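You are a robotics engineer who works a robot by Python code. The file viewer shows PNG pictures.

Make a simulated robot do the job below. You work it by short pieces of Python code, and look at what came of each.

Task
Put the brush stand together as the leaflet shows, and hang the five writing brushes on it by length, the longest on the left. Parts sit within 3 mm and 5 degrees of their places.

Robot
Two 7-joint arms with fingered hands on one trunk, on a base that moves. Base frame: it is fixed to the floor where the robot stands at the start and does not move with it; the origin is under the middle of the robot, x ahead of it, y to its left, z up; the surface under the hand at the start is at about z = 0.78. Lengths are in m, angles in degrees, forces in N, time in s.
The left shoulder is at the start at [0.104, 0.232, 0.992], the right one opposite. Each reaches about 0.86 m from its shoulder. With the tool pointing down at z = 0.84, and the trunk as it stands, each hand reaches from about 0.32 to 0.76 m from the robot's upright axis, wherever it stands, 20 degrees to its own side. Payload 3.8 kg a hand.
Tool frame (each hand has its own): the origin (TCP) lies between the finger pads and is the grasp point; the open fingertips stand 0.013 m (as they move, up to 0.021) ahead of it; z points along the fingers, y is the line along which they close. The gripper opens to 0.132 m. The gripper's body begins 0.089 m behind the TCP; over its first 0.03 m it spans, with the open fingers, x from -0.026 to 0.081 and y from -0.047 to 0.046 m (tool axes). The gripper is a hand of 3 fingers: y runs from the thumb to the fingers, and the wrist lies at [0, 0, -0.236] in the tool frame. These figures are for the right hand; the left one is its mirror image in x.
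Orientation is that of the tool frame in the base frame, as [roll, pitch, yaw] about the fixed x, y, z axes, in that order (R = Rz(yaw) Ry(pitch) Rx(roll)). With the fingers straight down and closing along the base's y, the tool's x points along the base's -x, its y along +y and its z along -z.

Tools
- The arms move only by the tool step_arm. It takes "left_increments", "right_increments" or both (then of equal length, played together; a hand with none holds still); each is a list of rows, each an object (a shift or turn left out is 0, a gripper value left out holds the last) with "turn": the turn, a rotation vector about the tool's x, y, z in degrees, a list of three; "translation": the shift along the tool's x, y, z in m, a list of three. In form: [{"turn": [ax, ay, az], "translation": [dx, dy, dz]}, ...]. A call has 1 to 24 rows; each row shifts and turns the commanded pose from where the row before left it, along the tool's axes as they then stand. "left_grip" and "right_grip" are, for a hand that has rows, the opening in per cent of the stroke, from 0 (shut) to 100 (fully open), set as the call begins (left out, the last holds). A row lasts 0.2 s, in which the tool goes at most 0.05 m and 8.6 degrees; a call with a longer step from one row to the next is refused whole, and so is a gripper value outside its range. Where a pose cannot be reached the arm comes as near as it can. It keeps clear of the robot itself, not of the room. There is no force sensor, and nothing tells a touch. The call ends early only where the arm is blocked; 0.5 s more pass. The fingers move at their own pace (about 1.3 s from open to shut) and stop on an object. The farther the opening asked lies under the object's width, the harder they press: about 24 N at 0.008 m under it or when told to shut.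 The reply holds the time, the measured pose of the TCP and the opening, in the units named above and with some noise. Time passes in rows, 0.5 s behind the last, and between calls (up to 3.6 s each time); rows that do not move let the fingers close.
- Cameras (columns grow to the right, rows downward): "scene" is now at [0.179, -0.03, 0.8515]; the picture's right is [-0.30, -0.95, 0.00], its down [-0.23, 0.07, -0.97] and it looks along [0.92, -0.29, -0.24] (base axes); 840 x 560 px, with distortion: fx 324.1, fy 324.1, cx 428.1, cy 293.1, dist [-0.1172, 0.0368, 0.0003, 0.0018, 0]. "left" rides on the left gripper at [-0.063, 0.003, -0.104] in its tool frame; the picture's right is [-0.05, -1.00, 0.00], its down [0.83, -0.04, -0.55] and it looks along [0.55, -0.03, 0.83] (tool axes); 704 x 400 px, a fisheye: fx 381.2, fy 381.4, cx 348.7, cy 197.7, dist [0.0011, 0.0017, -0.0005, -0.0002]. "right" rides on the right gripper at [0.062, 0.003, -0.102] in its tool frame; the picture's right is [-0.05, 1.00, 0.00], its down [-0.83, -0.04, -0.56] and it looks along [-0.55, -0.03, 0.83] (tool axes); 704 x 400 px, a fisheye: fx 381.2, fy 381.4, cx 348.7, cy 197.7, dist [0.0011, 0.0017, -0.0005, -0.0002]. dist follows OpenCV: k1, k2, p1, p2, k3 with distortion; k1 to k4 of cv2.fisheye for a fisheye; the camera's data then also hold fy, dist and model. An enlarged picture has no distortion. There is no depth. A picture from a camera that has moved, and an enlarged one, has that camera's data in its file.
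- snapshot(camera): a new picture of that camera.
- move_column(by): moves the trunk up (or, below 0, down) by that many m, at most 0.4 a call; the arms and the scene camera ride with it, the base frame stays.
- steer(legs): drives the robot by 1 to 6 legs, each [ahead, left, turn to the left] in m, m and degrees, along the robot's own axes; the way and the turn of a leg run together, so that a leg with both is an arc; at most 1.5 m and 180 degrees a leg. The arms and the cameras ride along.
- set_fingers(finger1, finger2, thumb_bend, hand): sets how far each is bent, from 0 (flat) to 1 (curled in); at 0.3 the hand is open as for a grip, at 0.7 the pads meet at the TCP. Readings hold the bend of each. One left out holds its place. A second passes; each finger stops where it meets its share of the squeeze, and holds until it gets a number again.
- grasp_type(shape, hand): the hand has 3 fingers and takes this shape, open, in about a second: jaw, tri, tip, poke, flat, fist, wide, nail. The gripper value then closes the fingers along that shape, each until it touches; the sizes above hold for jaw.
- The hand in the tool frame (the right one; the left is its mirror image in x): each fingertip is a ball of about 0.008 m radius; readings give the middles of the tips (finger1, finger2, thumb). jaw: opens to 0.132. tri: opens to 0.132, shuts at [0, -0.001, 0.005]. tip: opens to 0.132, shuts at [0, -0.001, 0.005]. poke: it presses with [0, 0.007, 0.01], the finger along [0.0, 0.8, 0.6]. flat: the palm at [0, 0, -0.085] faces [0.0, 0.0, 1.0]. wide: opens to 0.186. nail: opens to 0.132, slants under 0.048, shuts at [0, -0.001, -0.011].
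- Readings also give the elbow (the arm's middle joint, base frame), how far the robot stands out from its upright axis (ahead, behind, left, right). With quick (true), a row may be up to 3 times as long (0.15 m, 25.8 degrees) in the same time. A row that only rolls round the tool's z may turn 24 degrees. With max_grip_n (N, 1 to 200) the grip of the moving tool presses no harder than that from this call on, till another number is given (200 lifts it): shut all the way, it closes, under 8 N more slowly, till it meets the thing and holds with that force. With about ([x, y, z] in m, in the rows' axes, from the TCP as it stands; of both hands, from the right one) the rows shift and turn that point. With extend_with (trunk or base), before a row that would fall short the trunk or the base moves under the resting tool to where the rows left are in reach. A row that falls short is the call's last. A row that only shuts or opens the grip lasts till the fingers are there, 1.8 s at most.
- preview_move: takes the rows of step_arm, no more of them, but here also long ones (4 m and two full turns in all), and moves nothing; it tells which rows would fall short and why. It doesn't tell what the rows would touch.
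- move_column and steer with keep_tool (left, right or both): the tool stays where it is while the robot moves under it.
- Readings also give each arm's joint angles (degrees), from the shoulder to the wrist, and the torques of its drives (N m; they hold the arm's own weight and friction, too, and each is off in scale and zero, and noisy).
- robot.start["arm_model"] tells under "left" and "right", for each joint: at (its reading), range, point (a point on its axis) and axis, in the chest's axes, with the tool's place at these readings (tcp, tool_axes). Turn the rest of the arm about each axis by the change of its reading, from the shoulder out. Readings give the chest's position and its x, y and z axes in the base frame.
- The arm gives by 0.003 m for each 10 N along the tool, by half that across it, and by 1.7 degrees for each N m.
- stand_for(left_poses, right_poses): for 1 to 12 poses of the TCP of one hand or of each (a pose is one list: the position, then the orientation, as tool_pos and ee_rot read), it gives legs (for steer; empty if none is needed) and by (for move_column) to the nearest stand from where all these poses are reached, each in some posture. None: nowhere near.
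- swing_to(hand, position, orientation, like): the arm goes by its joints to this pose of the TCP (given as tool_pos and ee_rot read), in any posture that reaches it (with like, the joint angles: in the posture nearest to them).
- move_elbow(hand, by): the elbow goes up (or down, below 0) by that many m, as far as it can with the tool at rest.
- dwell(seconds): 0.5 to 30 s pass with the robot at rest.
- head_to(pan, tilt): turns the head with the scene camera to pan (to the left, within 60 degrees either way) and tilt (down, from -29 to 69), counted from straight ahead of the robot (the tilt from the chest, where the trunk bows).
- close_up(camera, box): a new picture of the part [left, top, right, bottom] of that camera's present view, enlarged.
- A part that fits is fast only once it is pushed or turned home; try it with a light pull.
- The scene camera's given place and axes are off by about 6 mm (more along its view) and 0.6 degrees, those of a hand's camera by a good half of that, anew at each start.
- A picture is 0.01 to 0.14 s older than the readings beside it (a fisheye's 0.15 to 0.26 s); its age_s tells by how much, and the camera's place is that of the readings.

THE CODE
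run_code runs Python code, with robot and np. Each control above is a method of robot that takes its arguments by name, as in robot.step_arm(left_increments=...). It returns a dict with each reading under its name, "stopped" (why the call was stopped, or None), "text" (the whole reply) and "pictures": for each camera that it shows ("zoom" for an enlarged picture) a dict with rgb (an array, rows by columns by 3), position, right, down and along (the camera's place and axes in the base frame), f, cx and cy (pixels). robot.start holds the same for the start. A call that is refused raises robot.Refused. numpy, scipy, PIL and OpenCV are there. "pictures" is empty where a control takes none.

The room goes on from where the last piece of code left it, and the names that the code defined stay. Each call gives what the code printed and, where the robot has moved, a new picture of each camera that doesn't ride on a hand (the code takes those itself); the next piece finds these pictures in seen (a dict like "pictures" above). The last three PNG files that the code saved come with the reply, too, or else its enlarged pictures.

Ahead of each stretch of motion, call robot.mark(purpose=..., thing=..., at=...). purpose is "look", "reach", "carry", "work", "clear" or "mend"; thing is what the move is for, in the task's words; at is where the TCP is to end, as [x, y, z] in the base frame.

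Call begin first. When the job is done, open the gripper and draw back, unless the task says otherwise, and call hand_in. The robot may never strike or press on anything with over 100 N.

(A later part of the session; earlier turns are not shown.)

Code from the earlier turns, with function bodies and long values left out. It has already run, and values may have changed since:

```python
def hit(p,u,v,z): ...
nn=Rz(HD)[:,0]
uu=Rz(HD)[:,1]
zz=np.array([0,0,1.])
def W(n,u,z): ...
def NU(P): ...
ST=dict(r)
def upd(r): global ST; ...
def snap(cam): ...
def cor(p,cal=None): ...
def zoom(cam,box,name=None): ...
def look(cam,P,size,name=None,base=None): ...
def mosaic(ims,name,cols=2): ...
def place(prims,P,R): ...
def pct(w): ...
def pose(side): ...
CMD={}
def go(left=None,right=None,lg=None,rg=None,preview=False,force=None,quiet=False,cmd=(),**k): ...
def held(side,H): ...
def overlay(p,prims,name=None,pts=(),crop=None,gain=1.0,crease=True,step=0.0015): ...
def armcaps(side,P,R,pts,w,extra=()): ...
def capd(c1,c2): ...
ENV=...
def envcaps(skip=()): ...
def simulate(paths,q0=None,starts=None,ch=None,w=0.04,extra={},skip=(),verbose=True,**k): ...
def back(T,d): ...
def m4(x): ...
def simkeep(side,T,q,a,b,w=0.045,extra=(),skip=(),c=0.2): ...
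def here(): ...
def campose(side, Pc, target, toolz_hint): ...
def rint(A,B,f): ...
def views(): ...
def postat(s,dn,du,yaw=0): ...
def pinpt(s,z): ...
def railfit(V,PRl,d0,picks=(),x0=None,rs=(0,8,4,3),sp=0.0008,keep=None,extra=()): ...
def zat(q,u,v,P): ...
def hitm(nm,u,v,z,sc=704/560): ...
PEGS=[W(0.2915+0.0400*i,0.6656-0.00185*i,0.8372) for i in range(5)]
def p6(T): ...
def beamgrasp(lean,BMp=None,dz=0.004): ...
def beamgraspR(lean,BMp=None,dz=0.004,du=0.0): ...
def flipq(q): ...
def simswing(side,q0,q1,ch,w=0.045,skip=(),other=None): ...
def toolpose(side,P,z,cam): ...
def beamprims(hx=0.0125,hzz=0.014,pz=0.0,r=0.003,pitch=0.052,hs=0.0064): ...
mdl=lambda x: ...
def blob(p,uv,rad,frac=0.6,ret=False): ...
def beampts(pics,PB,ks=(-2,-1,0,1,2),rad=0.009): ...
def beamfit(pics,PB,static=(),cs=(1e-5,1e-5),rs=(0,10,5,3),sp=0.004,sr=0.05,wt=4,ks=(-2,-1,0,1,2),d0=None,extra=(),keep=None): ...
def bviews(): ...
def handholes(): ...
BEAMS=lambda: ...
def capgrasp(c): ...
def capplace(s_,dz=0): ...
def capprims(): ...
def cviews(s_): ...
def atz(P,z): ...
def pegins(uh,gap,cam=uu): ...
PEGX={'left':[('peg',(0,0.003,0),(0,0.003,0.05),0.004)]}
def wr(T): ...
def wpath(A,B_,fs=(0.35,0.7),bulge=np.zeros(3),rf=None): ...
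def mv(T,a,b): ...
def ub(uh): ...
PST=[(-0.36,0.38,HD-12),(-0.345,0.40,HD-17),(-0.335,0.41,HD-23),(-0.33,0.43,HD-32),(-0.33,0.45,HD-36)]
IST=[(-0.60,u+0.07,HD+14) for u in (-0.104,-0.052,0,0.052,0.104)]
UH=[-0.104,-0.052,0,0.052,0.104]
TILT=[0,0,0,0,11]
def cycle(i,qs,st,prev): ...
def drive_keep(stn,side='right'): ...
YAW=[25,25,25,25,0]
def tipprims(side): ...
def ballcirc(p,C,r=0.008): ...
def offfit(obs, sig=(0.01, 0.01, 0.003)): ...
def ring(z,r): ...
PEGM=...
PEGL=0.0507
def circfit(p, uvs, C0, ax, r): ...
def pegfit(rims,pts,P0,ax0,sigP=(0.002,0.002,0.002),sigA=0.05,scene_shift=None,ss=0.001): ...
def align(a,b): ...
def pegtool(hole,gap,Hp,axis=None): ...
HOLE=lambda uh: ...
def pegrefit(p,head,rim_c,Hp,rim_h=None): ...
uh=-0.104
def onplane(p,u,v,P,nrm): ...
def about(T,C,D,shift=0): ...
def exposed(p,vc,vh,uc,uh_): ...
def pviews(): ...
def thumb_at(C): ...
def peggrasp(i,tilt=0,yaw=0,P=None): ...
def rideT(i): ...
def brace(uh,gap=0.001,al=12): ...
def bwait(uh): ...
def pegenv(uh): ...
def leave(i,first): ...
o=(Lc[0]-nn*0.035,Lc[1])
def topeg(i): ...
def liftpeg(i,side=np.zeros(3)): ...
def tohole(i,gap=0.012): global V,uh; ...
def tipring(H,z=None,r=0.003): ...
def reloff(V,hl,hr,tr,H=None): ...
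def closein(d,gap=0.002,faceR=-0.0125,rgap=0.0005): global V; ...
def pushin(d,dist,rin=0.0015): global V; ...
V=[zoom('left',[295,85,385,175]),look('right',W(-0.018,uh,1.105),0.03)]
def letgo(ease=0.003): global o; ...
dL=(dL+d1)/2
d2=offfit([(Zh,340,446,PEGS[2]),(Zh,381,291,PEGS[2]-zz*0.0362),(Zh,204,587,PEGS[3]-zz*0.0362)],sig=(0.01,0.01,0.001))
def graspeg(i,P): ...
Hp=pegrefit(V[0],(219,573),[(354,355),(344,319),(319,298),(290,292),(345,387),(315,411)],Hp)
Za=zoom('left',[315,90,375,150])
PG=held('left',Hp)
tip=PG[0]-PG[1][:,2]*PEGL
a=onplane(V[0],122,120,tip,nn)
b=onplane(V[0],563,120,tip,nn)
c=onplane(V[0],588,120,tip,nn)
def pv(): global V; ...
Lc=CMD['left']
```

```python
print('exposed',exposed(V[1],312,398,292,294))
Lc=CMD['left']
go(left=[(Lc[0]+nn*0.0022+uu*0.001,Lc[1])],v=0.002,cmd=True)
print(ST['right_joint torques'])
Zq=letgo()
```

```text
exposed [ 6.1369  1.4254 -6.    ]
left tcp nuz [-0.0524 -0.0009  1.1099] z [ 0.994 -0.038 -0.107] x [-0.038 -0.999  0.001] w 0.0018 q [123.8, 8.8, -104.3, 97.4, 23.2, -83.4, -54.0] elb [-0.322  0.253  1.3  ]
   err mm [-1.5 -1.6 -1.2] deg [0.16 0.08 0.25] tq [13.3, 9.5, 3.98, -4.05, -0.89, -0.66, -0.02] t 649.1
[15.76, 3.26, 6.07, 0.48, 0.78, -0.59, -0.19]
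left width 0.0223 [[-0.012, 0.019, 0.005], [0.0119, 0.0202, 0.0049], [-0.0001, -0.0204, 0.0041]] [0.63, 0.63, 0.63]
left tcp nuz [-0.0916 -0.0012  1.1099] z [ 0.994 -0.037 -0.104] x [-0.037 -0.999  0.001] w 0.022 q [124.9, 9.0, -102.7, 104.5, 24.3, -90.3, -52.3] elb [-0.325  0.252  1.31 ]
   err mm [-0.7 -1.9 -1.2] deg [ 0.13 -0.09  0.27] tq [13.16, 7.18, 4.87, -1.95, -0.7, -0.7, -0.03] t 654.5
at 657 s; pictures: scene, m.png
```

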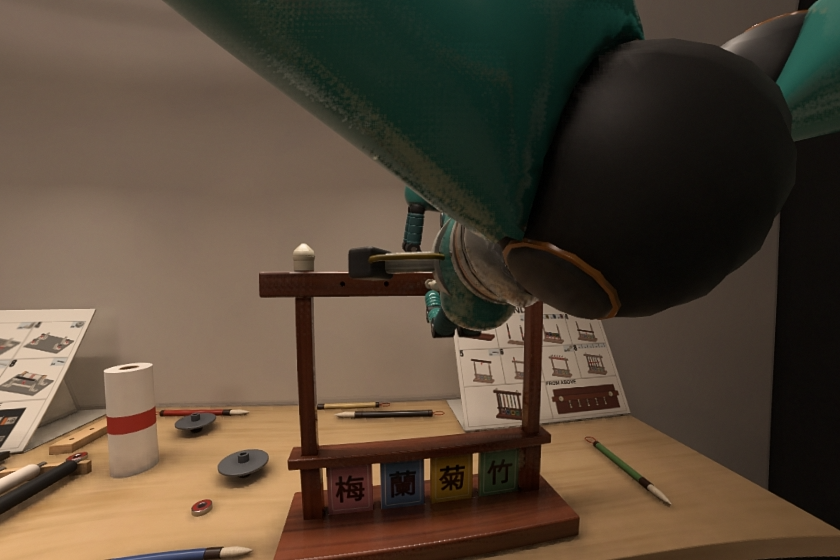

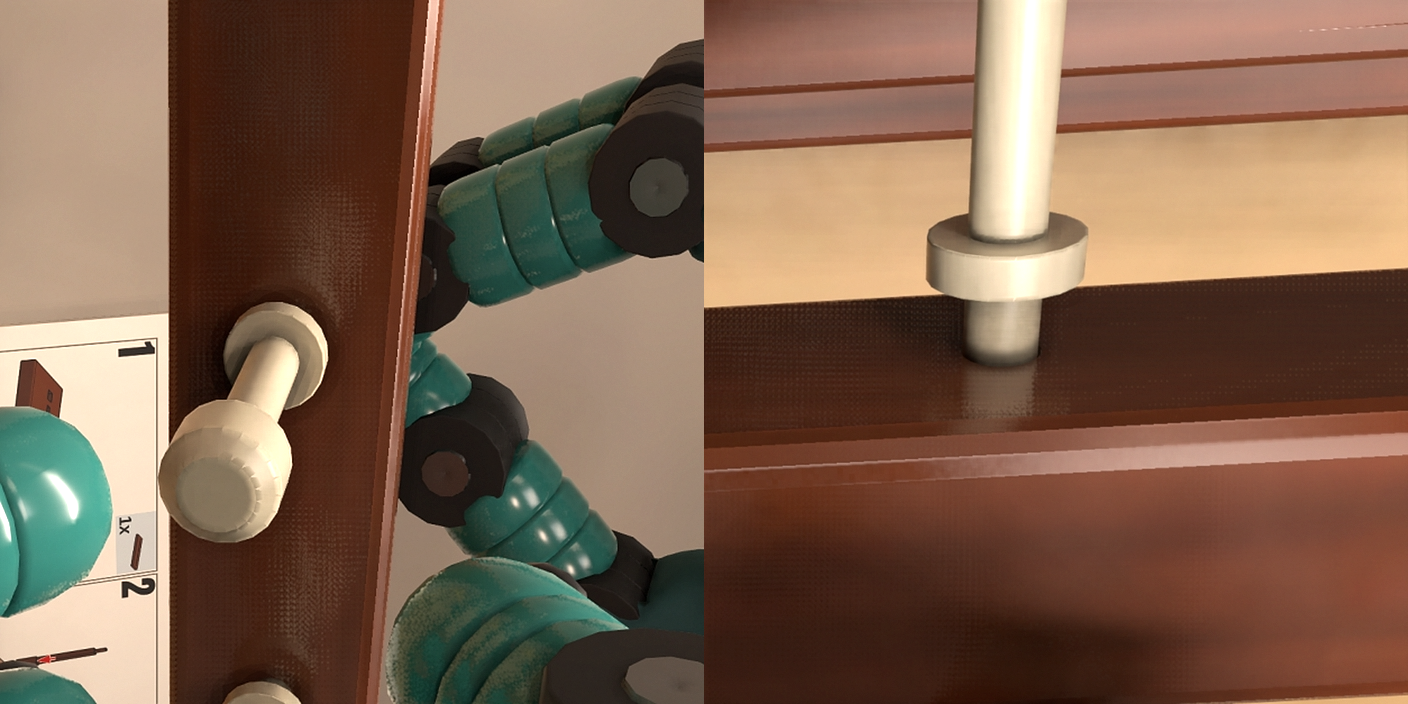

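```python
print({k:(NU(v[0]).round(3).tolist(),NU(v[1]).round(3).tolist(),v[2]) for k,v in ENV.items() if k.startswith('leafB') or k.startswith('wall')})
for i in (3,4):
  for yaw in (0,12,25,40):
    for tilt in (0,5,11,16):
        G=peggrasp(i,tilt,yaw,PEGS[i]+dL); out=[]
        for dd in (0,0.03,0.06):
            cs=armcaps('left',*back(G,dd),None,0.022); out.append(capd(cs,envcaps(('pegs','pegs2','holder'))))
        print(i,yaw,tilt,[(round(float(x[0]),3),x[1],x[2]) for x in out])
```

```text
{'leafB0': ([0.307, 0.763, 0.78], [0.458, 0.745, 1.047], 0.013), 'leafB1': ([0.309, 0.803, 0.78], [0.46, 0.785, 1.047], 0.013), 'leafB2': ([0.311, 0.843, 0.78], [0.462, 0.825, 1.047], 0.013), 'leafB3': ([0.313, 0.883, 0.78], [0.464, 0.865, 1.047], 0.013), 'leafB4': ([0.315, 0.923, 0.78], [0.466, 0.905, 1.047], 0.013), 'leafB5': ([0.317, 0.963, 0.78], [0.468, 0.945, 1.047], 0.013), 'leafB6': ([0.319, 1.003, 0.78], [0.47, 0.985, 1.047], 0.013), 'leafB7': ([0.321, 1.043, 0.78], [0.472, 1.025, 1.047], 0.013), 'wall': ([299.788, -19.964, 1.0], [300.027, -15.971, 1.0], 300.0), 'leafBe': ([0.296, 0.741, 0.78], [0.436, 0.733, 1.044], 0.003)}
3 0 0 [(0.016, 'wrist', 'leafBe'), (0.01, 'palm', 'leafBe'), (0.006, 'palm', 'leafBe')]
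3 0 5 [(0.014, 'palm', 'leafBe'), (0.009, 'palm', 'leafBe'), (0.01, 'palm', 'leafBe')]
3 0 11 [(0.012, 'palm', 'leafBe'), (0.012, 'palm', 'leafBe'), (0.008, 'thc', 'leafBe')]
3 0 16 [(0.012, 'palm', 'leafBe'), (0.014, 'thc', 'leafBe'), (0.006, 'thc', 'leafBe')]
3 12 0 [(0.016, 'palm', 'leafBe'), (0.01, 'palm', 'leafBe'), (0.009, 'palm', 'leafBe')]
3 12 5 [(0.014, 'palm', 'leafBe'), (0.011, 'palm', 'leafBe'), (0.009, 'thc', 'leafBe')]
3 12 11 [(0.013, 'palm', 'leafBe'), (0.015, 'palm', 'leafBe'), (0.007, 'thc', 'leafBe')]
3 12 16 [(0.014, 'palm', 'leafBe'), (0.014, 'thc', 'leafBe'), (0.007, 'thc', 'leafBe')]
3 25 0 [(0.017, 'palm', 'leafBe'), (0.013, 'palm', 'leafBe'), (0.012, 'thc', 'leafBe')]
3 25 5 [(0.016, 'palm', 'leafBe'), (0.015, 'palm', 'leafBe'), (0.011, 'thc', 'leafBe')]
3 25 11 [(0.016, 'palm', 'leafBe'), (0.017, 'thc', 'leafBe'), (0.012, 'thc', 'leafBe')]
3 25 16 [(0.018, 'palm', 'leafBe'), (0.016, 'thc', 'leafBe'), (0.013, 'thc', 'leafBe')]
3 40 0 [(0.02, 'palm', 'leafBe'), (0.019, 'palm', 'leafBe'), (0.019, 'thc', 'leafBe')]
3 40 5 [(0.02, 'palm', 'leafBe'), (0.022, 'palm', 'leafBe'), (0.02, 'thc', 'leafBe')]
3 40 11 [(0.022, 'palm', 'leafBe'), (0.022, 'thc', 'leafBe'), (0.023, 'thc', 'leafBe')]
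3 40 16 [(0.024, 'palm', 'leafBe'), (0.022, 'thc', 'leafBe'), (0.025, 'thc', 'leafBe')]
4 0 0 [(-0.011, 'wrist', 'wall'), (-0.011, 'wrist', 'wall'), (-0.011, 'wrist', 'wall')]
4 0 5 [(-0.001, 'plate', 'wall'), (0.001, 'plate', 'wall'), (0.004, 'plate', 'wall')]
4 0 11 [(0.01, 'plate', 'wall'), (0.015, 'palm', 'leafBe'), (0.008, 'palm', 'leafBe')]
4 0 16 [(0.012, 'f2tip', 'wall'), (0.012, 'palm', 'leafBe'), (0.009, 'palm', 'leafBe')]
4 12 0 [(-0.008, 'plate', 'wall'), (-0.007, 'plate', 'wall'), (-0.007, 'plate', 'wall')]
4 12 5 [(0.002, 'plate', 'wall'), (0.005, 'plate', 'wall'), (0.008, 'plate', 'wall')]
4 12 11 [(0.007, 'f2b', 'wall'), (0.013, 'f2b', 'wall'), (0.009, 'palm', 'leafBe')]
4 12 16 [(0.009, 'f2b', 'wall'), (0.012, 'palm', 'leafBe'), (0.012, 'palm', 'leafBe')]
4 25 0 [(-0.01, 'f2c', 'wall'), (-0.009, 'f2c', 'wall'), (-0.007, 'f2c', 'wall')]
4 25 5 [(-0.005, 'f2c', 'wall'), (-0.001, 'f2c', 'wall'), (0.002, 'f2c', 'wall')]
4 25 11 [(0.001, 'f2c', 'wall'), (0.008, 'f2c', 'wall'), (0.013, 'palm', 'leafBe')]
4 25 16 [(0.004, 'f2b', 'wall'), (0.014, 'f2b', 'wall'), (0.017, 'palm', 'leafBe')]
4 40 0 [(-0.017, 'f2c', 'wall'), (-0.015, 'f2c', 'wall'), (-0.013, 'f2c', 'wall')]
4 40 5 [(-0.012, 'f2c', 'wall'), (-0.008, 'f2c', 'wall'), (-0.004, 'f2c', 'wall')]
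4 40 11 [(-0.006, 'f2c', 'wall'), (0.001, 'f2c', 'wall'), (0.008, 'f2c', 'wall')]
4 40 16 [(-0.001, 'f2c', 'wall'), (0.009, 'f2c', 'wall'), (0.019, 'f2c', 'wall')]
at 657 s; pictures: none, as the robot has not moved
```

```python
dL=(dL+d2)/2; YAW[3]=33
def topeg(i,mine=0.012,hov=0.03):
    G=peggrasp(i,TILT[i],YAW[i],PEGS[i]+dL)
    robot.mark(purpose='reach',thing='peg',at=G[0].tolist())
    drive_keep(PST[i])
    upd(robot.head_to(pan=30.0,tilt=15.0))
    return hover(i,mine,hov)
def hover(i,mine=0.012,hov=0.03):
    G=peggrasp(i,TILT[i],YAW[i],PEGS[i]+dL)
    L0=pose('left')
    path=[(G[0]+zz*0.11-nn*0.035-uu*0.03,rint(L0[1],G[1],0.9)),(back(G,0.055)[0]-uu*0.01,G[1]),back(G,hov)]
    a=simulate({'left':path+[G]},w={'left':0.022,'right':0},skip=('pegs','pegs2','holder','tbeam','capR','capL'))
    if a['env'][0]<mine or a['err']>0.001: raise RuntimeError('check')
    go(left=path,lg=pct(0.022))
    Zh=look('left',PEGS[i]+dL-zz*0.015,0.06); Zs=look('scene',PEGS[i]+zz*0.005,0.13)
    mosaic([overlay(Zh,place(PEGM,PEGS[i]+dL,np.eye(3))),overlay(Zs,place(PEGM,PEGS[i],np.eye(3)),gain=1.2)],'m.png',2)
    return Zh,Zs
robot.mark(purpose='reach',thing='peg',at=peggrasp(3,0,33)[0].tolist())
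leave(2,[o])
Zh,Zs=topeg(3)
```

```text
n 25 ikerr 0.0 env (np.float64(0.024), 'right', 'f1b', 'peg0', 0) self (np.float64(0.065), 'thb', 'cam', 0) margin {'left': (12, 6), 'right': (18, 6)} {'left': ([98.0, 95.0, -89.0, 87.0, 108.0, -84.0, -21.0], [-0.59, 0.61, 1.28]), 'right': ([107.0, 47.0, -74.0, 60.0, 92.0, -94.0, -39.0], [-0.2, -0.18, 1.29])}
left tcp nuz [-0.2711  0.6462  1.0448] z [ 0.075 -0.026 -0.997] x [0.332 0.943 0.   ] w 0.022 q [87.8, 93.3, -76.8, 86.3, 105.8, -85.9, -20.7] elb [-0.585  0.616  1.272]
   err mm [ 1.8  0.5 -0.7] deg [-0.06 -0.18 -0.34] tq [10.98, 4.9, 6.28, -1.06, -0.04, 0.03, 0.04] t 664.4
right tcp nuz [0.0528 0.0315 1.1185] z [ 0.205  0.003 -0.979] x [-0.979 -0.002 -0.205] w 0.0002 q [102.6, 44.6, -66.2, 58.4, 85.5, -97.3, -40.8] elb [-0.196 -0.176  1.27 ]
   err mm [ 1.3 -0.5 -1.5] deg [0.12 0.17 0.13] tq [17.49, 5.44, 5.63, 0.36, -0.18, 0.06, -0.06] t 664.4
keep 0.0002 (np.float64(0.017), 'f1a', 'tbeam', np.float64(0.0)) [102.  55. -65.  86.  97. -93. -67.] [-0.27 -0.06  1.27]
riding arm (np.float64(0.11), 'peg', 'roll', np.float64(0.82))
base [-0.3334  0.4352] -43.0
kept to mm [-2.4  2.9  0.8] t 675.5
right tcp nuz [0.0504 0.0344 1.1193] z [ 0.206  0.003 -0.979] x [-0.979 -0.004 -0.206] w 0.0002 q [98.9, 53.0, -59.5, 85.0, 94.0, -96.0, -67.2] elb [-0.27  -0.056  1.258]
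left tcp nuz [0.3049 0.6011 1.045 ] z [ 0.035 -0.071 -0.997] x [0.907 0.42  0.002] w 0.022 q [88.6, 94.3, -76.3, 87.1, 105.7, -86.2, -20.4] elb [0.065 0.805 1.272]
n 8 ikerr 0.0001 env (np.float64(0.016), 'left', 'palm', 'leafBe', 6) self (np.float64(0.349), 'upper', 'upper', 0) margin {'left': (31, 6)} {'left': ([69.0, 70.0, -81.0, 42.0, 110.0, -68.0, -42.0], [0.12, 0.73, 1.16])}
left tcp nuz [0.4114 0.6639 0.8679] z [ 0.044 -0.062 -0.997] x [0.839 0.544 0.004] w 0.022 q [71.5, 73.0, -80.1, 44.9, 108.6, -71.0, -40.8] elb [0.119 0.735 1.172]
   err mm [0.6 1.  2.3] deg [ 0.09 -0.18 -0.03] tq [13.09, 9.64, 4.26, -1.28, -0.03, 0.14, 0.04] t 681.8
at 685 s; pictures: scene, m.png
```

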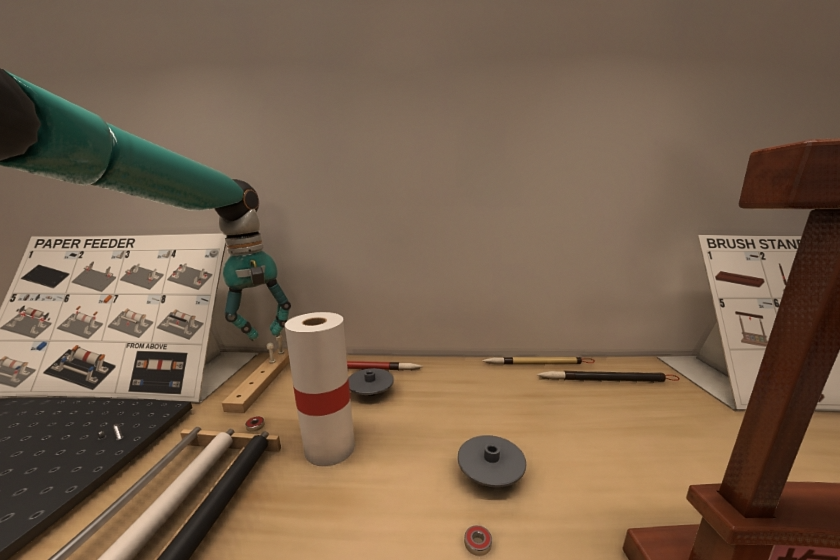

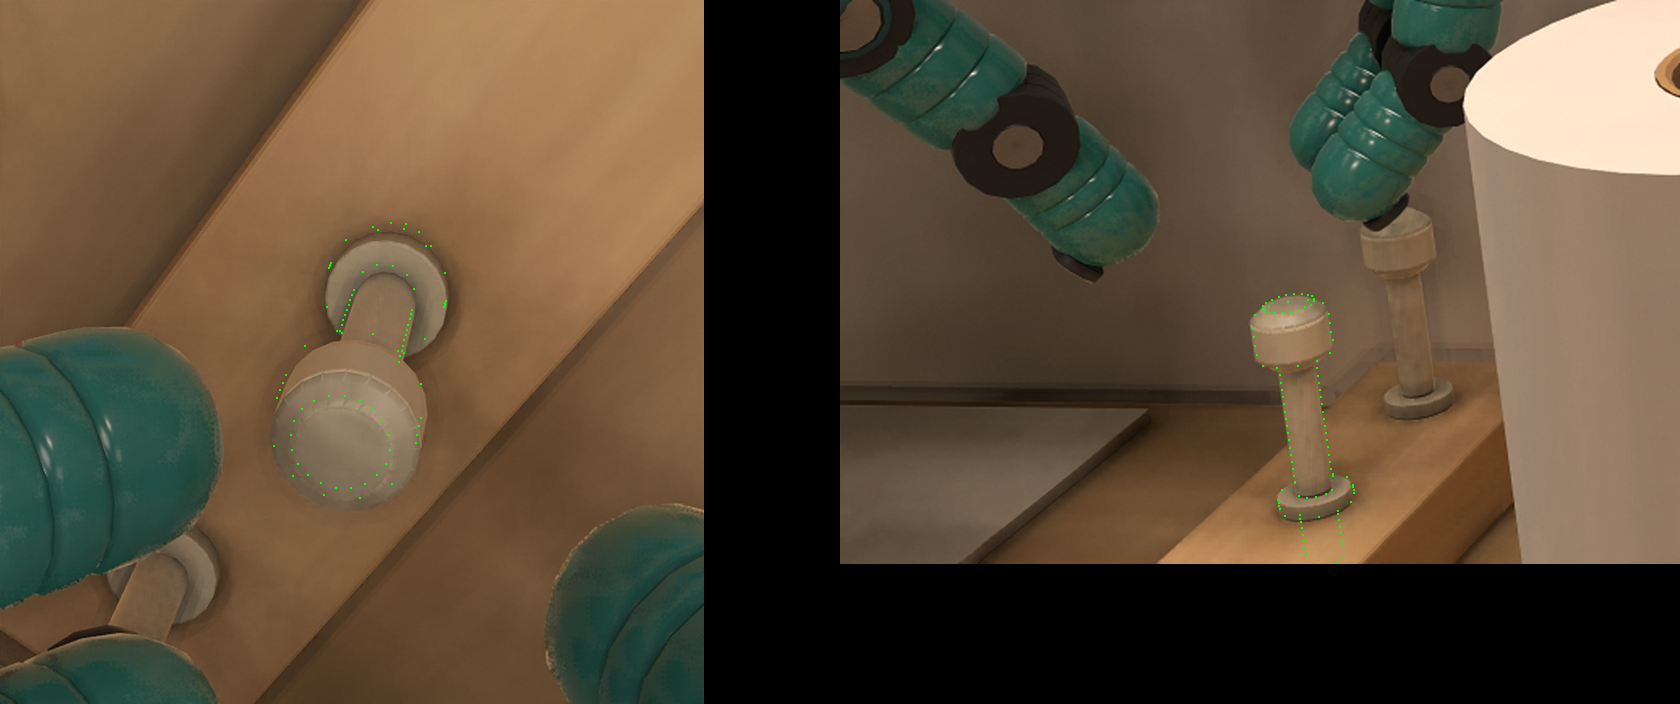

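```python
d3=offfit([(Zh,344,451,PEGS[3]),(Zh,386,296,PEGS[3]-zz*0.0362)],sig=(0.01,0.01,0.001))
Ph=hit(cor(Zh),344,451,PEGS[3][2]+d3[2]); print(NU(Ph),NU(PEGS[3]+d3))
Lw=snap('left'); Zw=look('scene',W(0.42,0.69,0.95),0.45)
Zg,eg=graspeg(3,Ph)
wl=[W(0.446+0.06*u_,u_,0.78) for u_ in np.arange(0.5,0.85,0.02)]
le=[ENV['leafBe'][0]*(1-t)+ENV['leafBe'][1]*t for t in np.linspace(0,1,8)]
mosaic([overlay(Lw,[],pts=wl),overlay(Zw,[],pts=le)],'m2.png',2)
```

```text
shift nuz mm [2.99 0.24 0.58] res [-1.1 -2.5  1.3  2.8]
[0.4146 0.6605 0.8378] [0.4145 0.6603 0.8378]
left tcp nuz [0.4127 0.6622 0.8357] z [ 0.036 -0.061 -0.997] x [ 0.84   0.543 -0.003] w 0.022 q [68.9, 68.9, -79.1, 39.5, 108.8, -69.6, -43.3] elb [0.12  0.72  1.152]
   err mm [ 0.4  0.6 -0.4] deg [ 0.17  0.29 -0.14] tq [13.22, 9.66, 3.83, -1.8, 0.05, 0.0, -0.05] t 689.3
left width 0.001 [[-0.0125, 0.0083, 0.0053], [0.0115, 0.009, 0.0044], [0.0, -0.0117, 0.005]] [0.7, 0.69, 0.69]
at 693 s; pictures: scene, m.png, m2.png
```

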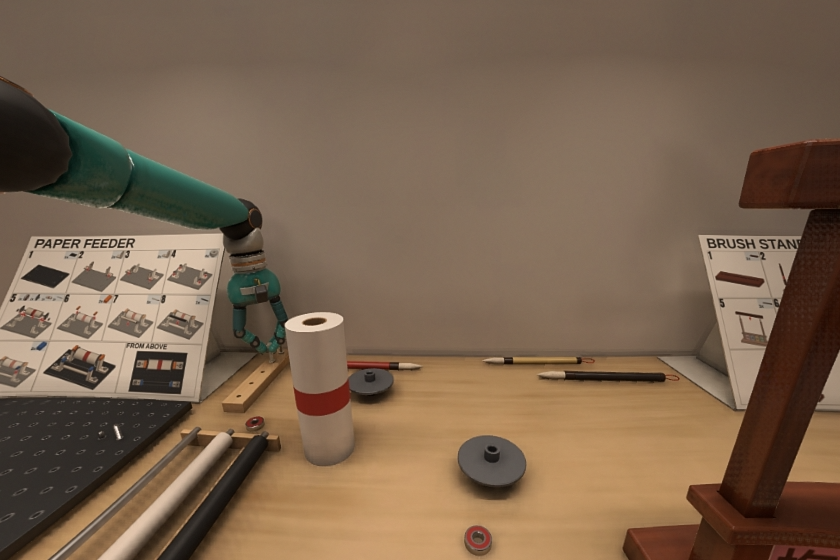

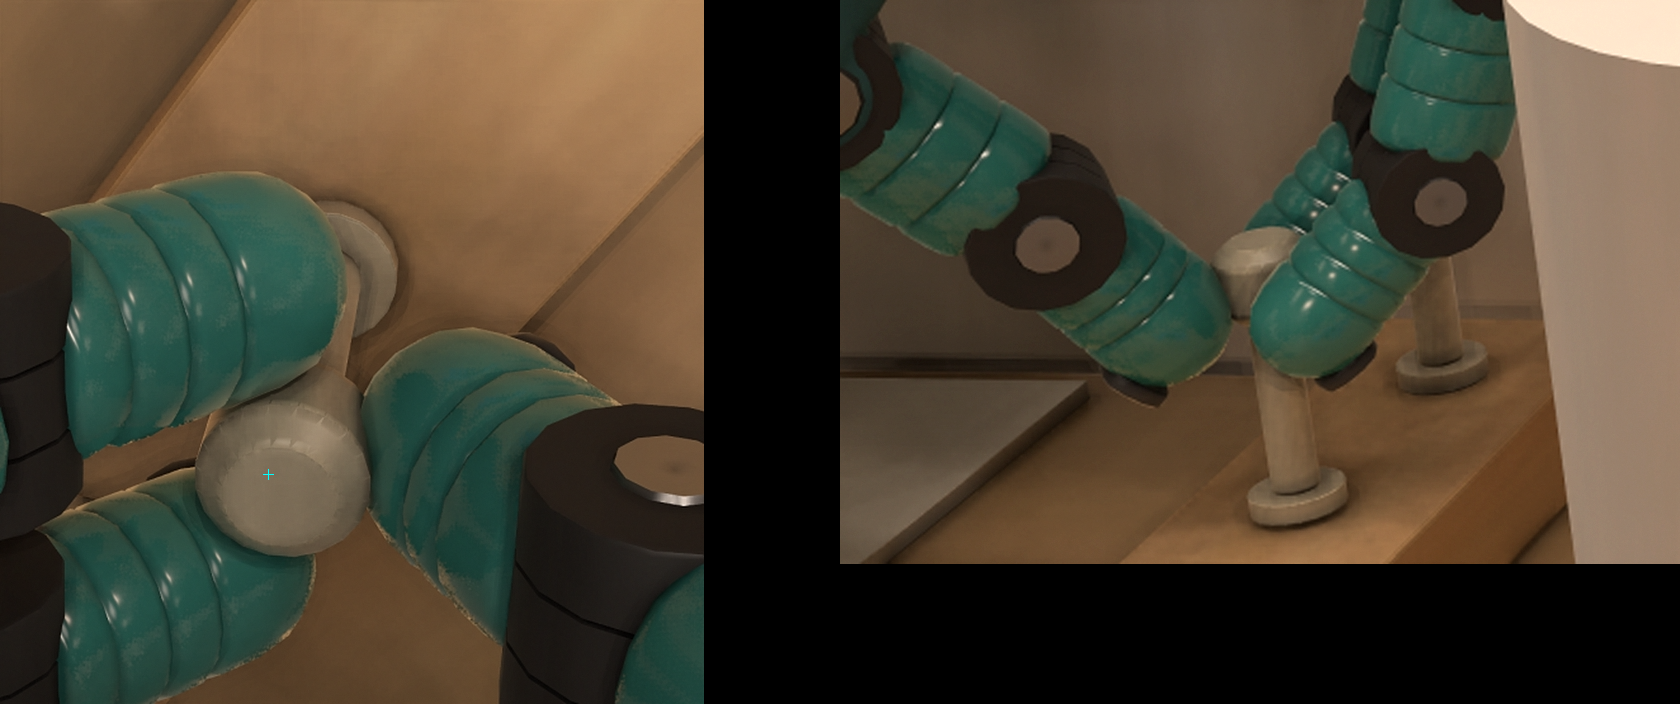

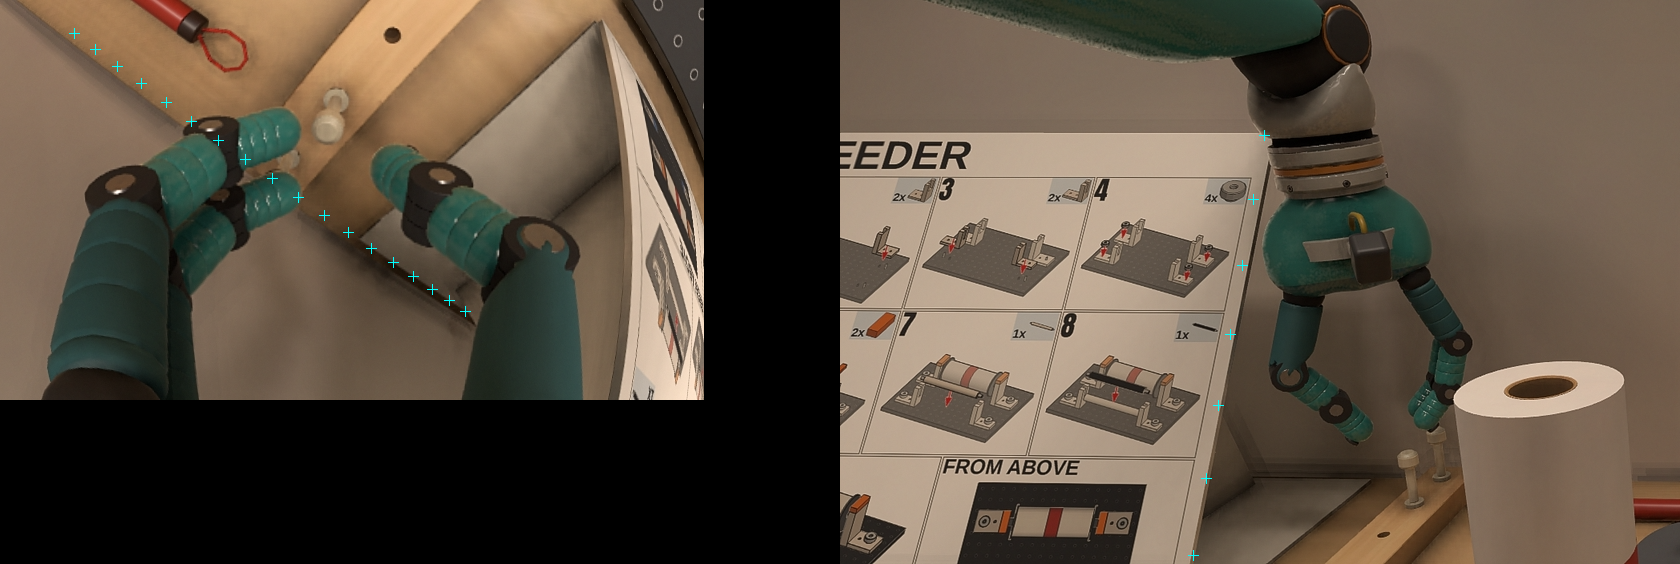

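```python
Zg=liftpeg(3)
```

```text
left tcp nuz [0.4115 0.6618 0.8699] z [ 0.034 -0.062 -0.998] x [ 0.839  0.544 -0.006] w 0.0013 q [71.5, 72.5, -78.4, 43.9, 107.4, -72.6, -40.9] elb [0.119 0.732 1.174]
   err mm [-0.8  0.2 -1.2] deg [ 0.1   0.44 -0.04] tq [13.62, 9.42, 4.14, -1.57, 0.05, -0.04, -0.04] t 695.0
[[-0.0124, 0.0073, 0.0058], [0.0115, 0.009, 0.0044], [0.0001, -0.0103, 0.0046]]
at 697 s; pictures: scene, m.png
```

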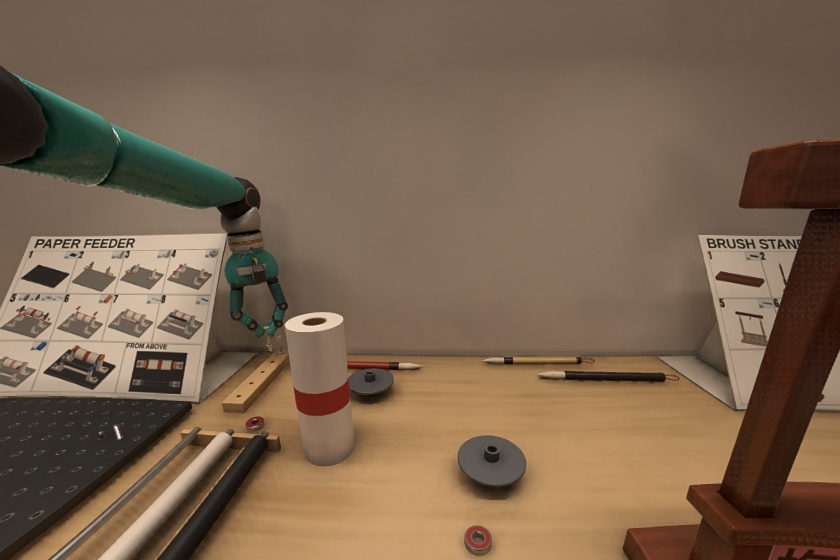

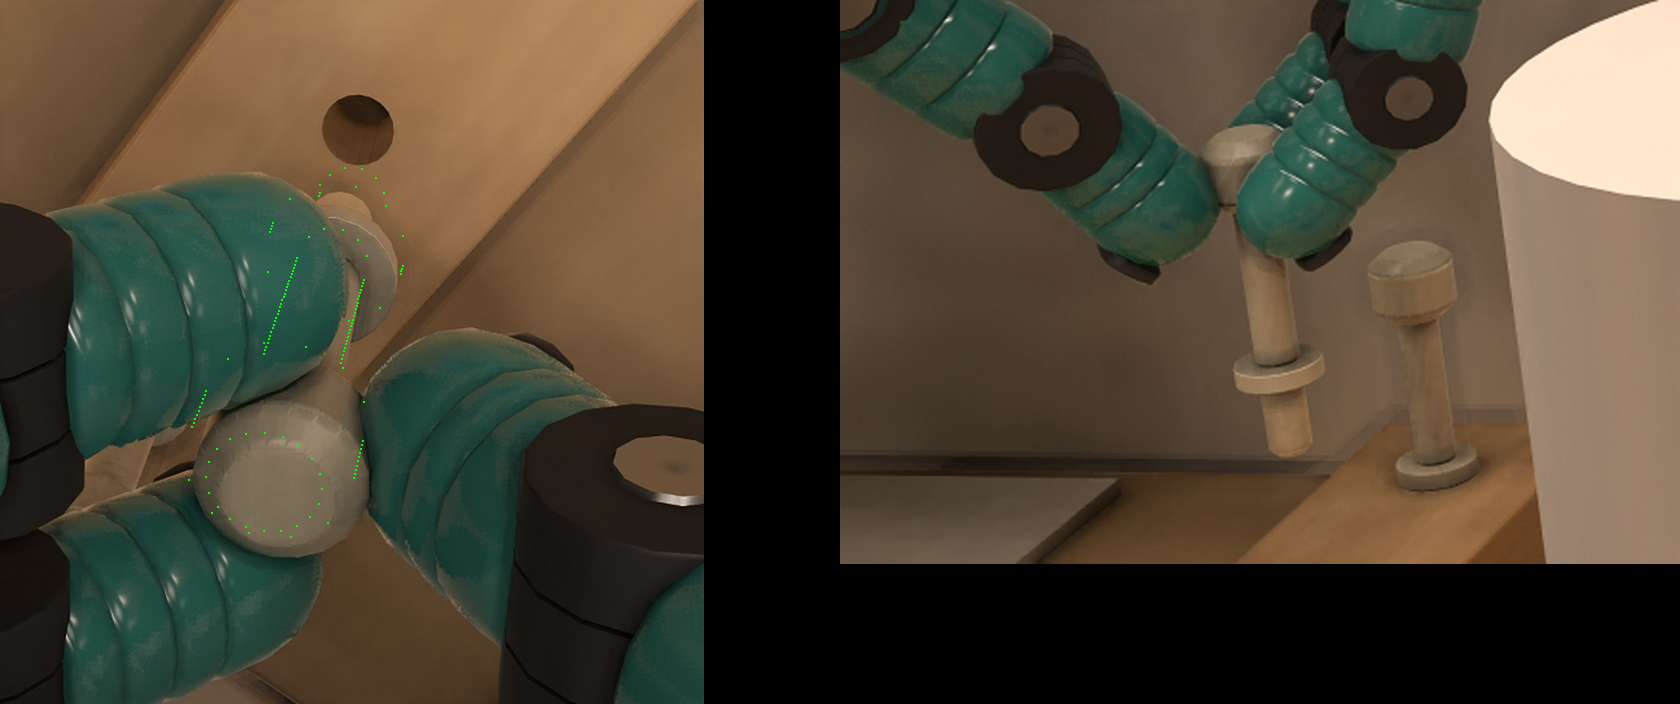

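```python
Hp=(Hp[0]+Hp[1][:,2]*0.0017,Hp[1])
Hp=pegrefit(Zg,(281,499),[(393,280),(381,242),(356,222),(328,216),(386,314),(356,339)],Hp)
HOFF=W(-0.012,-0.0015,0.002)-W(-0.012,0,0)
def tohole(i,gap=0.012,rg=0.005):
    global uh,V
    uh=UH[i]
    C=CMD['left']
    path=[(C[0]+zz*0.04-nn*0.02-uu*0.025,C[1]),rideT(i)]
    a=simulate({'left':path},w={'left':0.004,'right':0},extra=PEGX,skip=('pegs','pegs2','holder','tbeam','capR','capL'))
    if a['env'][0]<0.010 or a['err']>0.001: raise RuntimeError('check')
    go(left=path)
    drive_keep(IST[i])
    upd(robot.head_to(pan=-25.0,tilt=2.0))
    L=pose('left'); pre=pegtool(HOLE(uh)+HOFF,0.045,Hp); T=pegtool(HOLE(uh)+HOFF,gap,Hp)
    pl=wpath(L,pre,rf=(0.25,0.7))+[T]; pr=[brace(uh,rg)]
    c=simulate({'left':pl,'right':pr},w={'left':0.004,'right':0.0},extra=PEGX,skip=('tbeam',))
    if not(c['err']<0.001 and c['self'][0]>0.02 and c['env'][0]>0.01): raise RuntimeError('check')
    go(left=pl,right=pr)
    V=[zoom('left',[275,55,425,205]),look('right',W(-0.022,uh,1.105),0.04)]
    mosaic([overlay(V[0],place(PEGM,*held('left',Hp)),step=0.0007,gain=1.2,pts=[HOLE(uh)+HOFF]),overlay(V[1],[],gain=1.3,pts=[HOLE(uh)])],'m.png',2)
tohole(3)
```

```text
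res [-1.9  1.   1.2 -0.6  0.4  0.7 -0.  -0.2 -0.   0.7  0.1 -0.3  0.5] head [ 1.78  1.87 -2.85] axis deg [-0.59 -3.14] tip [ 1.26 -0.91 47.77]
n 7 ikerr 0.0001 env (np.float64(0.032), 'left', 'palm', 'leafBe', 0) self (np.float64(0.349), 'upper', 'upper', 4) margin {'left': (28, 6)} {'left': ([87.0, 94.0, -75.0, 86.0, 105.0, -87.0, -21.0], [0.07, 0.81, 1.27])}
left tcp nuz [0.3096 0.6027 1.0452] z [ 0.033 -0.076 -0.997] x [ 0.904  0.427 -0.003] w 0.0005 q [86.4, 93.6, -73.8, 86.0, 105.3, -86.6, -20.6] elb [0.07  0.805 1.268]
   err mm [ 0.2  1.2 -0.3] deg [-0.42 -0.02  0.25] tq [10.78, 5.09, 6.46, -1.48, 0.16, -0.02, -0.01] t 701.8
keep 0.0002 (np.float64(0.015), 'f1a', 'tbeam', np.float64(0.0)) [105.  54. -71.  66.  91. -95. -42.] [-0.21 -0.17  1.28]
riding arm (np.float64(0.12), 'peg', 'roll', np.float64(0.18))
base [-0.604   0.1182] 3.2
kept to mm [0.7 0.4 0.1] t 712.2
right tcp nuz [0.0511 0.0348 1.1194] z [ 0.212  0.003 -0.977] x [-0.977 -0.003 -0.212] w 0.0002 q [100.1, 52.2, -63.0, 65.0, 84.8, -98.6, -41.9] elb [-0.204 -0.166  1.266]
left tcp nuz [-0.2757  0.7003  1.0436] z [ 0.072 -0.024 -0.997] x [0.32  0.947 0.   ] w 0.0005 q [86.5, 93.3, -73.8, 86.0, 104.9, -86.9, -20.4] elb [-0.589  0.671  1.27 ]
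n 25 ikerr 0.0 env (np.float64(0.03), 'left', 'f2tip', 'peg0', 24) self (np.float64(0.037), 'peg', 'f1b', 24) margin {'left': (8, 6), 'right': (17, 6)} {'left': ([129.0, 6.0, -109.0, 99.0, 26.0, -87.0, -46.0], [-0.34, 0.28, 1.32]), 'right': ([104.0, 56.0, -72.0, 70.0, 92.0, -94.0, -39.0], [-0.21, -0.18, 1.28])}
left tcp nuz [-0.0715  0.053   1.1081] z [ 0.999 -0.005 -0.054] x [-0.005 -1.    -0.001] w 0.0009 q [124.1, 6.7, -105.3, 99.0, 22.1, -89.4, -51.6] elb [-0.327  0.296  1.297]
   err mm [ 0.2  0.7 -0.6] deg [ 0.07 -0.03  0.3 ] tq [13.04, 8.0, 4.51, -2.08, -0.83, -0.64, 0.02] t 723.5
right tcp nuz [0.0375 0.0334 1.1135] z [ 0.208 -0.    -0.978] x [-0.978  0.005 -0.208] w 0.0002 q [98.9, 54.3, -62.3, 70.3, 85.3, -99.1, -38.5] elb [-0.206 -0.177  1.258]
   err mm [-1.   1.4 -1.5] deg [ 0.04 -0.01 -0.31] tq [15.76, 4.53, 6.07, -0.13, -0.2, 0.09, -0.04] t 723.5
at 726 s; pictures: scene, m.png
```

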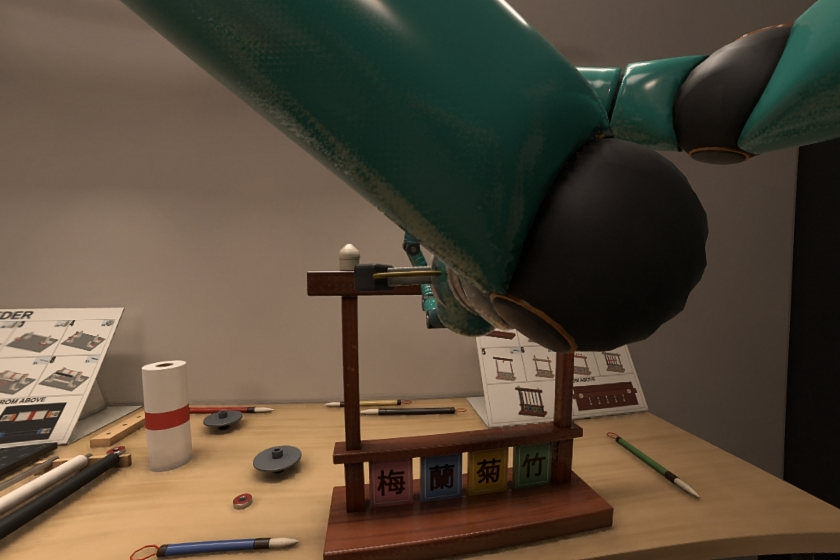

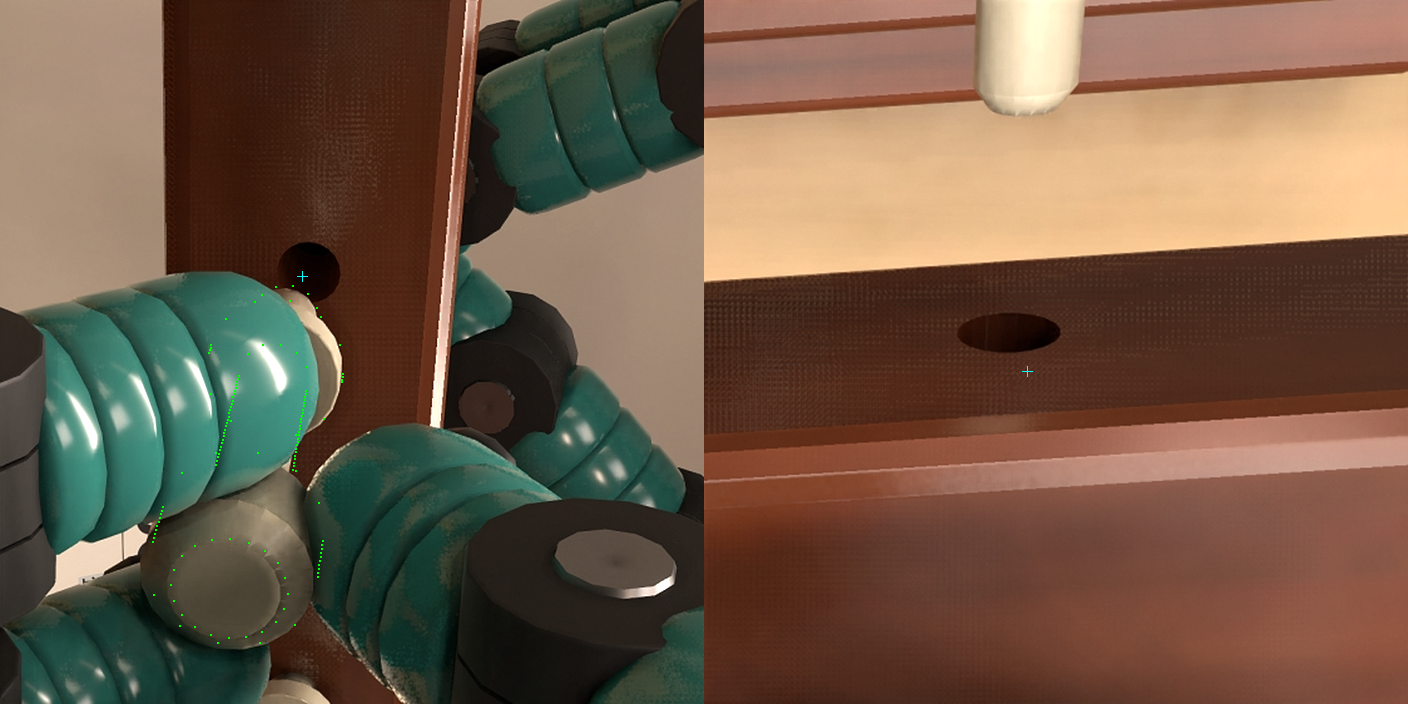

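```python
Hp=pegrefit(V[0],(224,592),[(337,376),(329,345),(316,327),(329,408),(310,429)],Hp)
d=reloff(V,(309,271),(305,332),(316,108))
fR=NU(hit(cor(V[1]),305,332,1.105))[0]
if np.abs(d-nn*(d@nn)).max()<0.003: closein(d,gap=0.003,faceR=fR,rgap=0.0)
```

```text
res [-1.6 -0.2  2.  -0.6  1.8  0.  -0.3  0.1 -0.2  0.2  0.  -0. ] head [ 1.95  2.25 -2.88] axis deg [-0.83 -3.2 ] tip [ 1.22 -0.58 47.74]
tip - hole nuz mm [-11.57   0.09  -1.61] res mm [ 0.04 -0.12  0.09  0.04] hole R [-0.0144  0.0507  1.105 ] hole L [-0.0123  0.0514  1.1077] axis [0.54 0.09]
left tcp nuz [-0.0626  0.0538  1.1109] z [ 0.998 -0.015 -0.055] x [-0.015 -1.    -0.004] w 0.0008 q [124.0, 7.4, -105.5, 98.2, 21.5, -87.6, -52.0] elb [-0.326  0.295  1.299]
   err mm [0.4 0.5 1.1] deg [ 0.15 -0.05 -0.04] tq [13.61, 7.85, 4.54, -2.02, -0.79, -0.58, -0.01] t 729.2
right tcp nuz [0.0323 0.0306 1.1172] z [ 0.207  0.001 -0.978] x [-0.978 -0.001 -0.207] w 0.0002 q [98.7, 55.1, -61.9, 71.9, 85.6, -99.4, -38.1] elb [-0.204 -0.182  1.258]
   err mm [-0.4 -1.4  2.2] deg [0.04 0.03 0.07] tq [16.46, 5.36, 6.3, 0.12, -0.1, -0.02, -0.05] t 729.2
at 732 s; pictures: scene, m.png
```

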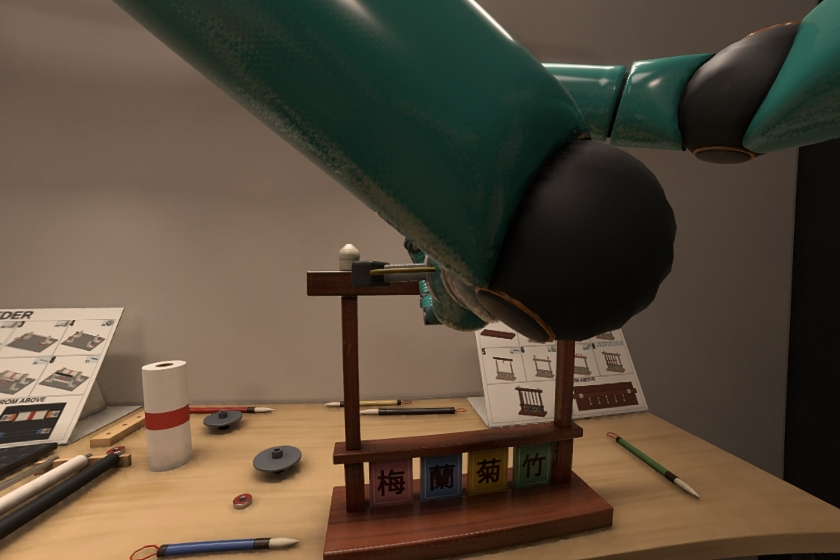

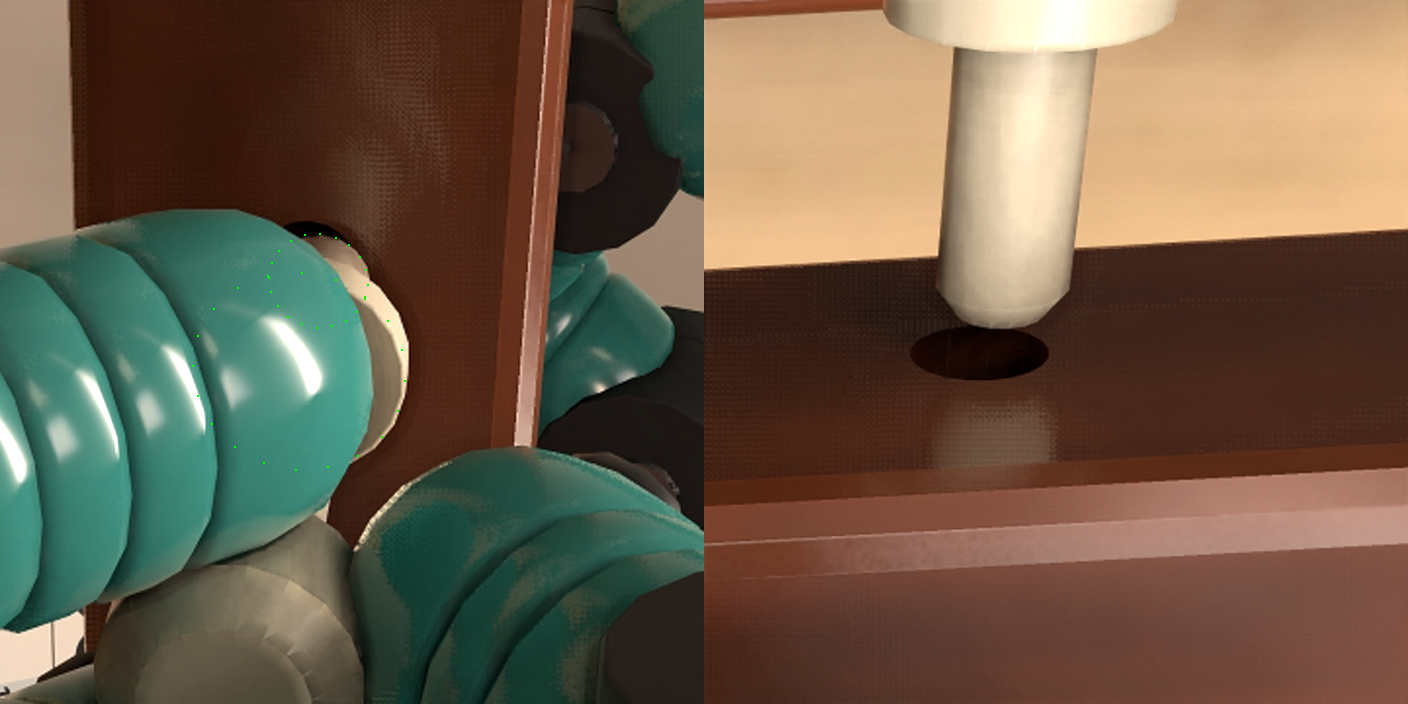

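```python
d=reloff(V,(311,265),(275,352),(297,313))
lat=-(d-nn*(d@nn)); gap=-d@nn
Lc=CMD['left']
go(left=[(Lc[0]+lat+nn*max(0,gap-0.001),Lc[1]),(Lc[0]+lat+nn*(gap+0.002),Lc[1])],v=0.001,cmd=True,rad=0.05)
pv(); print(ST['right_joint torques'])
```

```text
tip - hole nuz mm [-2.08  0.58  0.8 ] res mm [-0.07  0.18 -0.16 -0.08] hole R [-0.0158  0.0494  1.105 ] hole L [-0.0128  0.0513  1.108 ] axis [-0.04  0.05]
left tcp nuz [-0.0595  0.0517  1.1097] z [ 0.998 -0.016 -0.055] x [-0.016 -1.    -0.004] w 0.0008 q [123.7, 7.2, -105.6, 97.2, 21.4, -86.9, -52.2] elb [-0.324  0.295  1.296]
   err mm [-0.6 -1.1  0.7] deg [ 0.15 -0.06 -0.09] tq [13.39, 7.35, 4.72, -2.58, -0.73, -0.57, -0.03] t 735.4
[16.11, 4.62, 6.22, -0.21, -0.06, -0.01, -0.07]
at 738 s; pictures: scene, m.png
```

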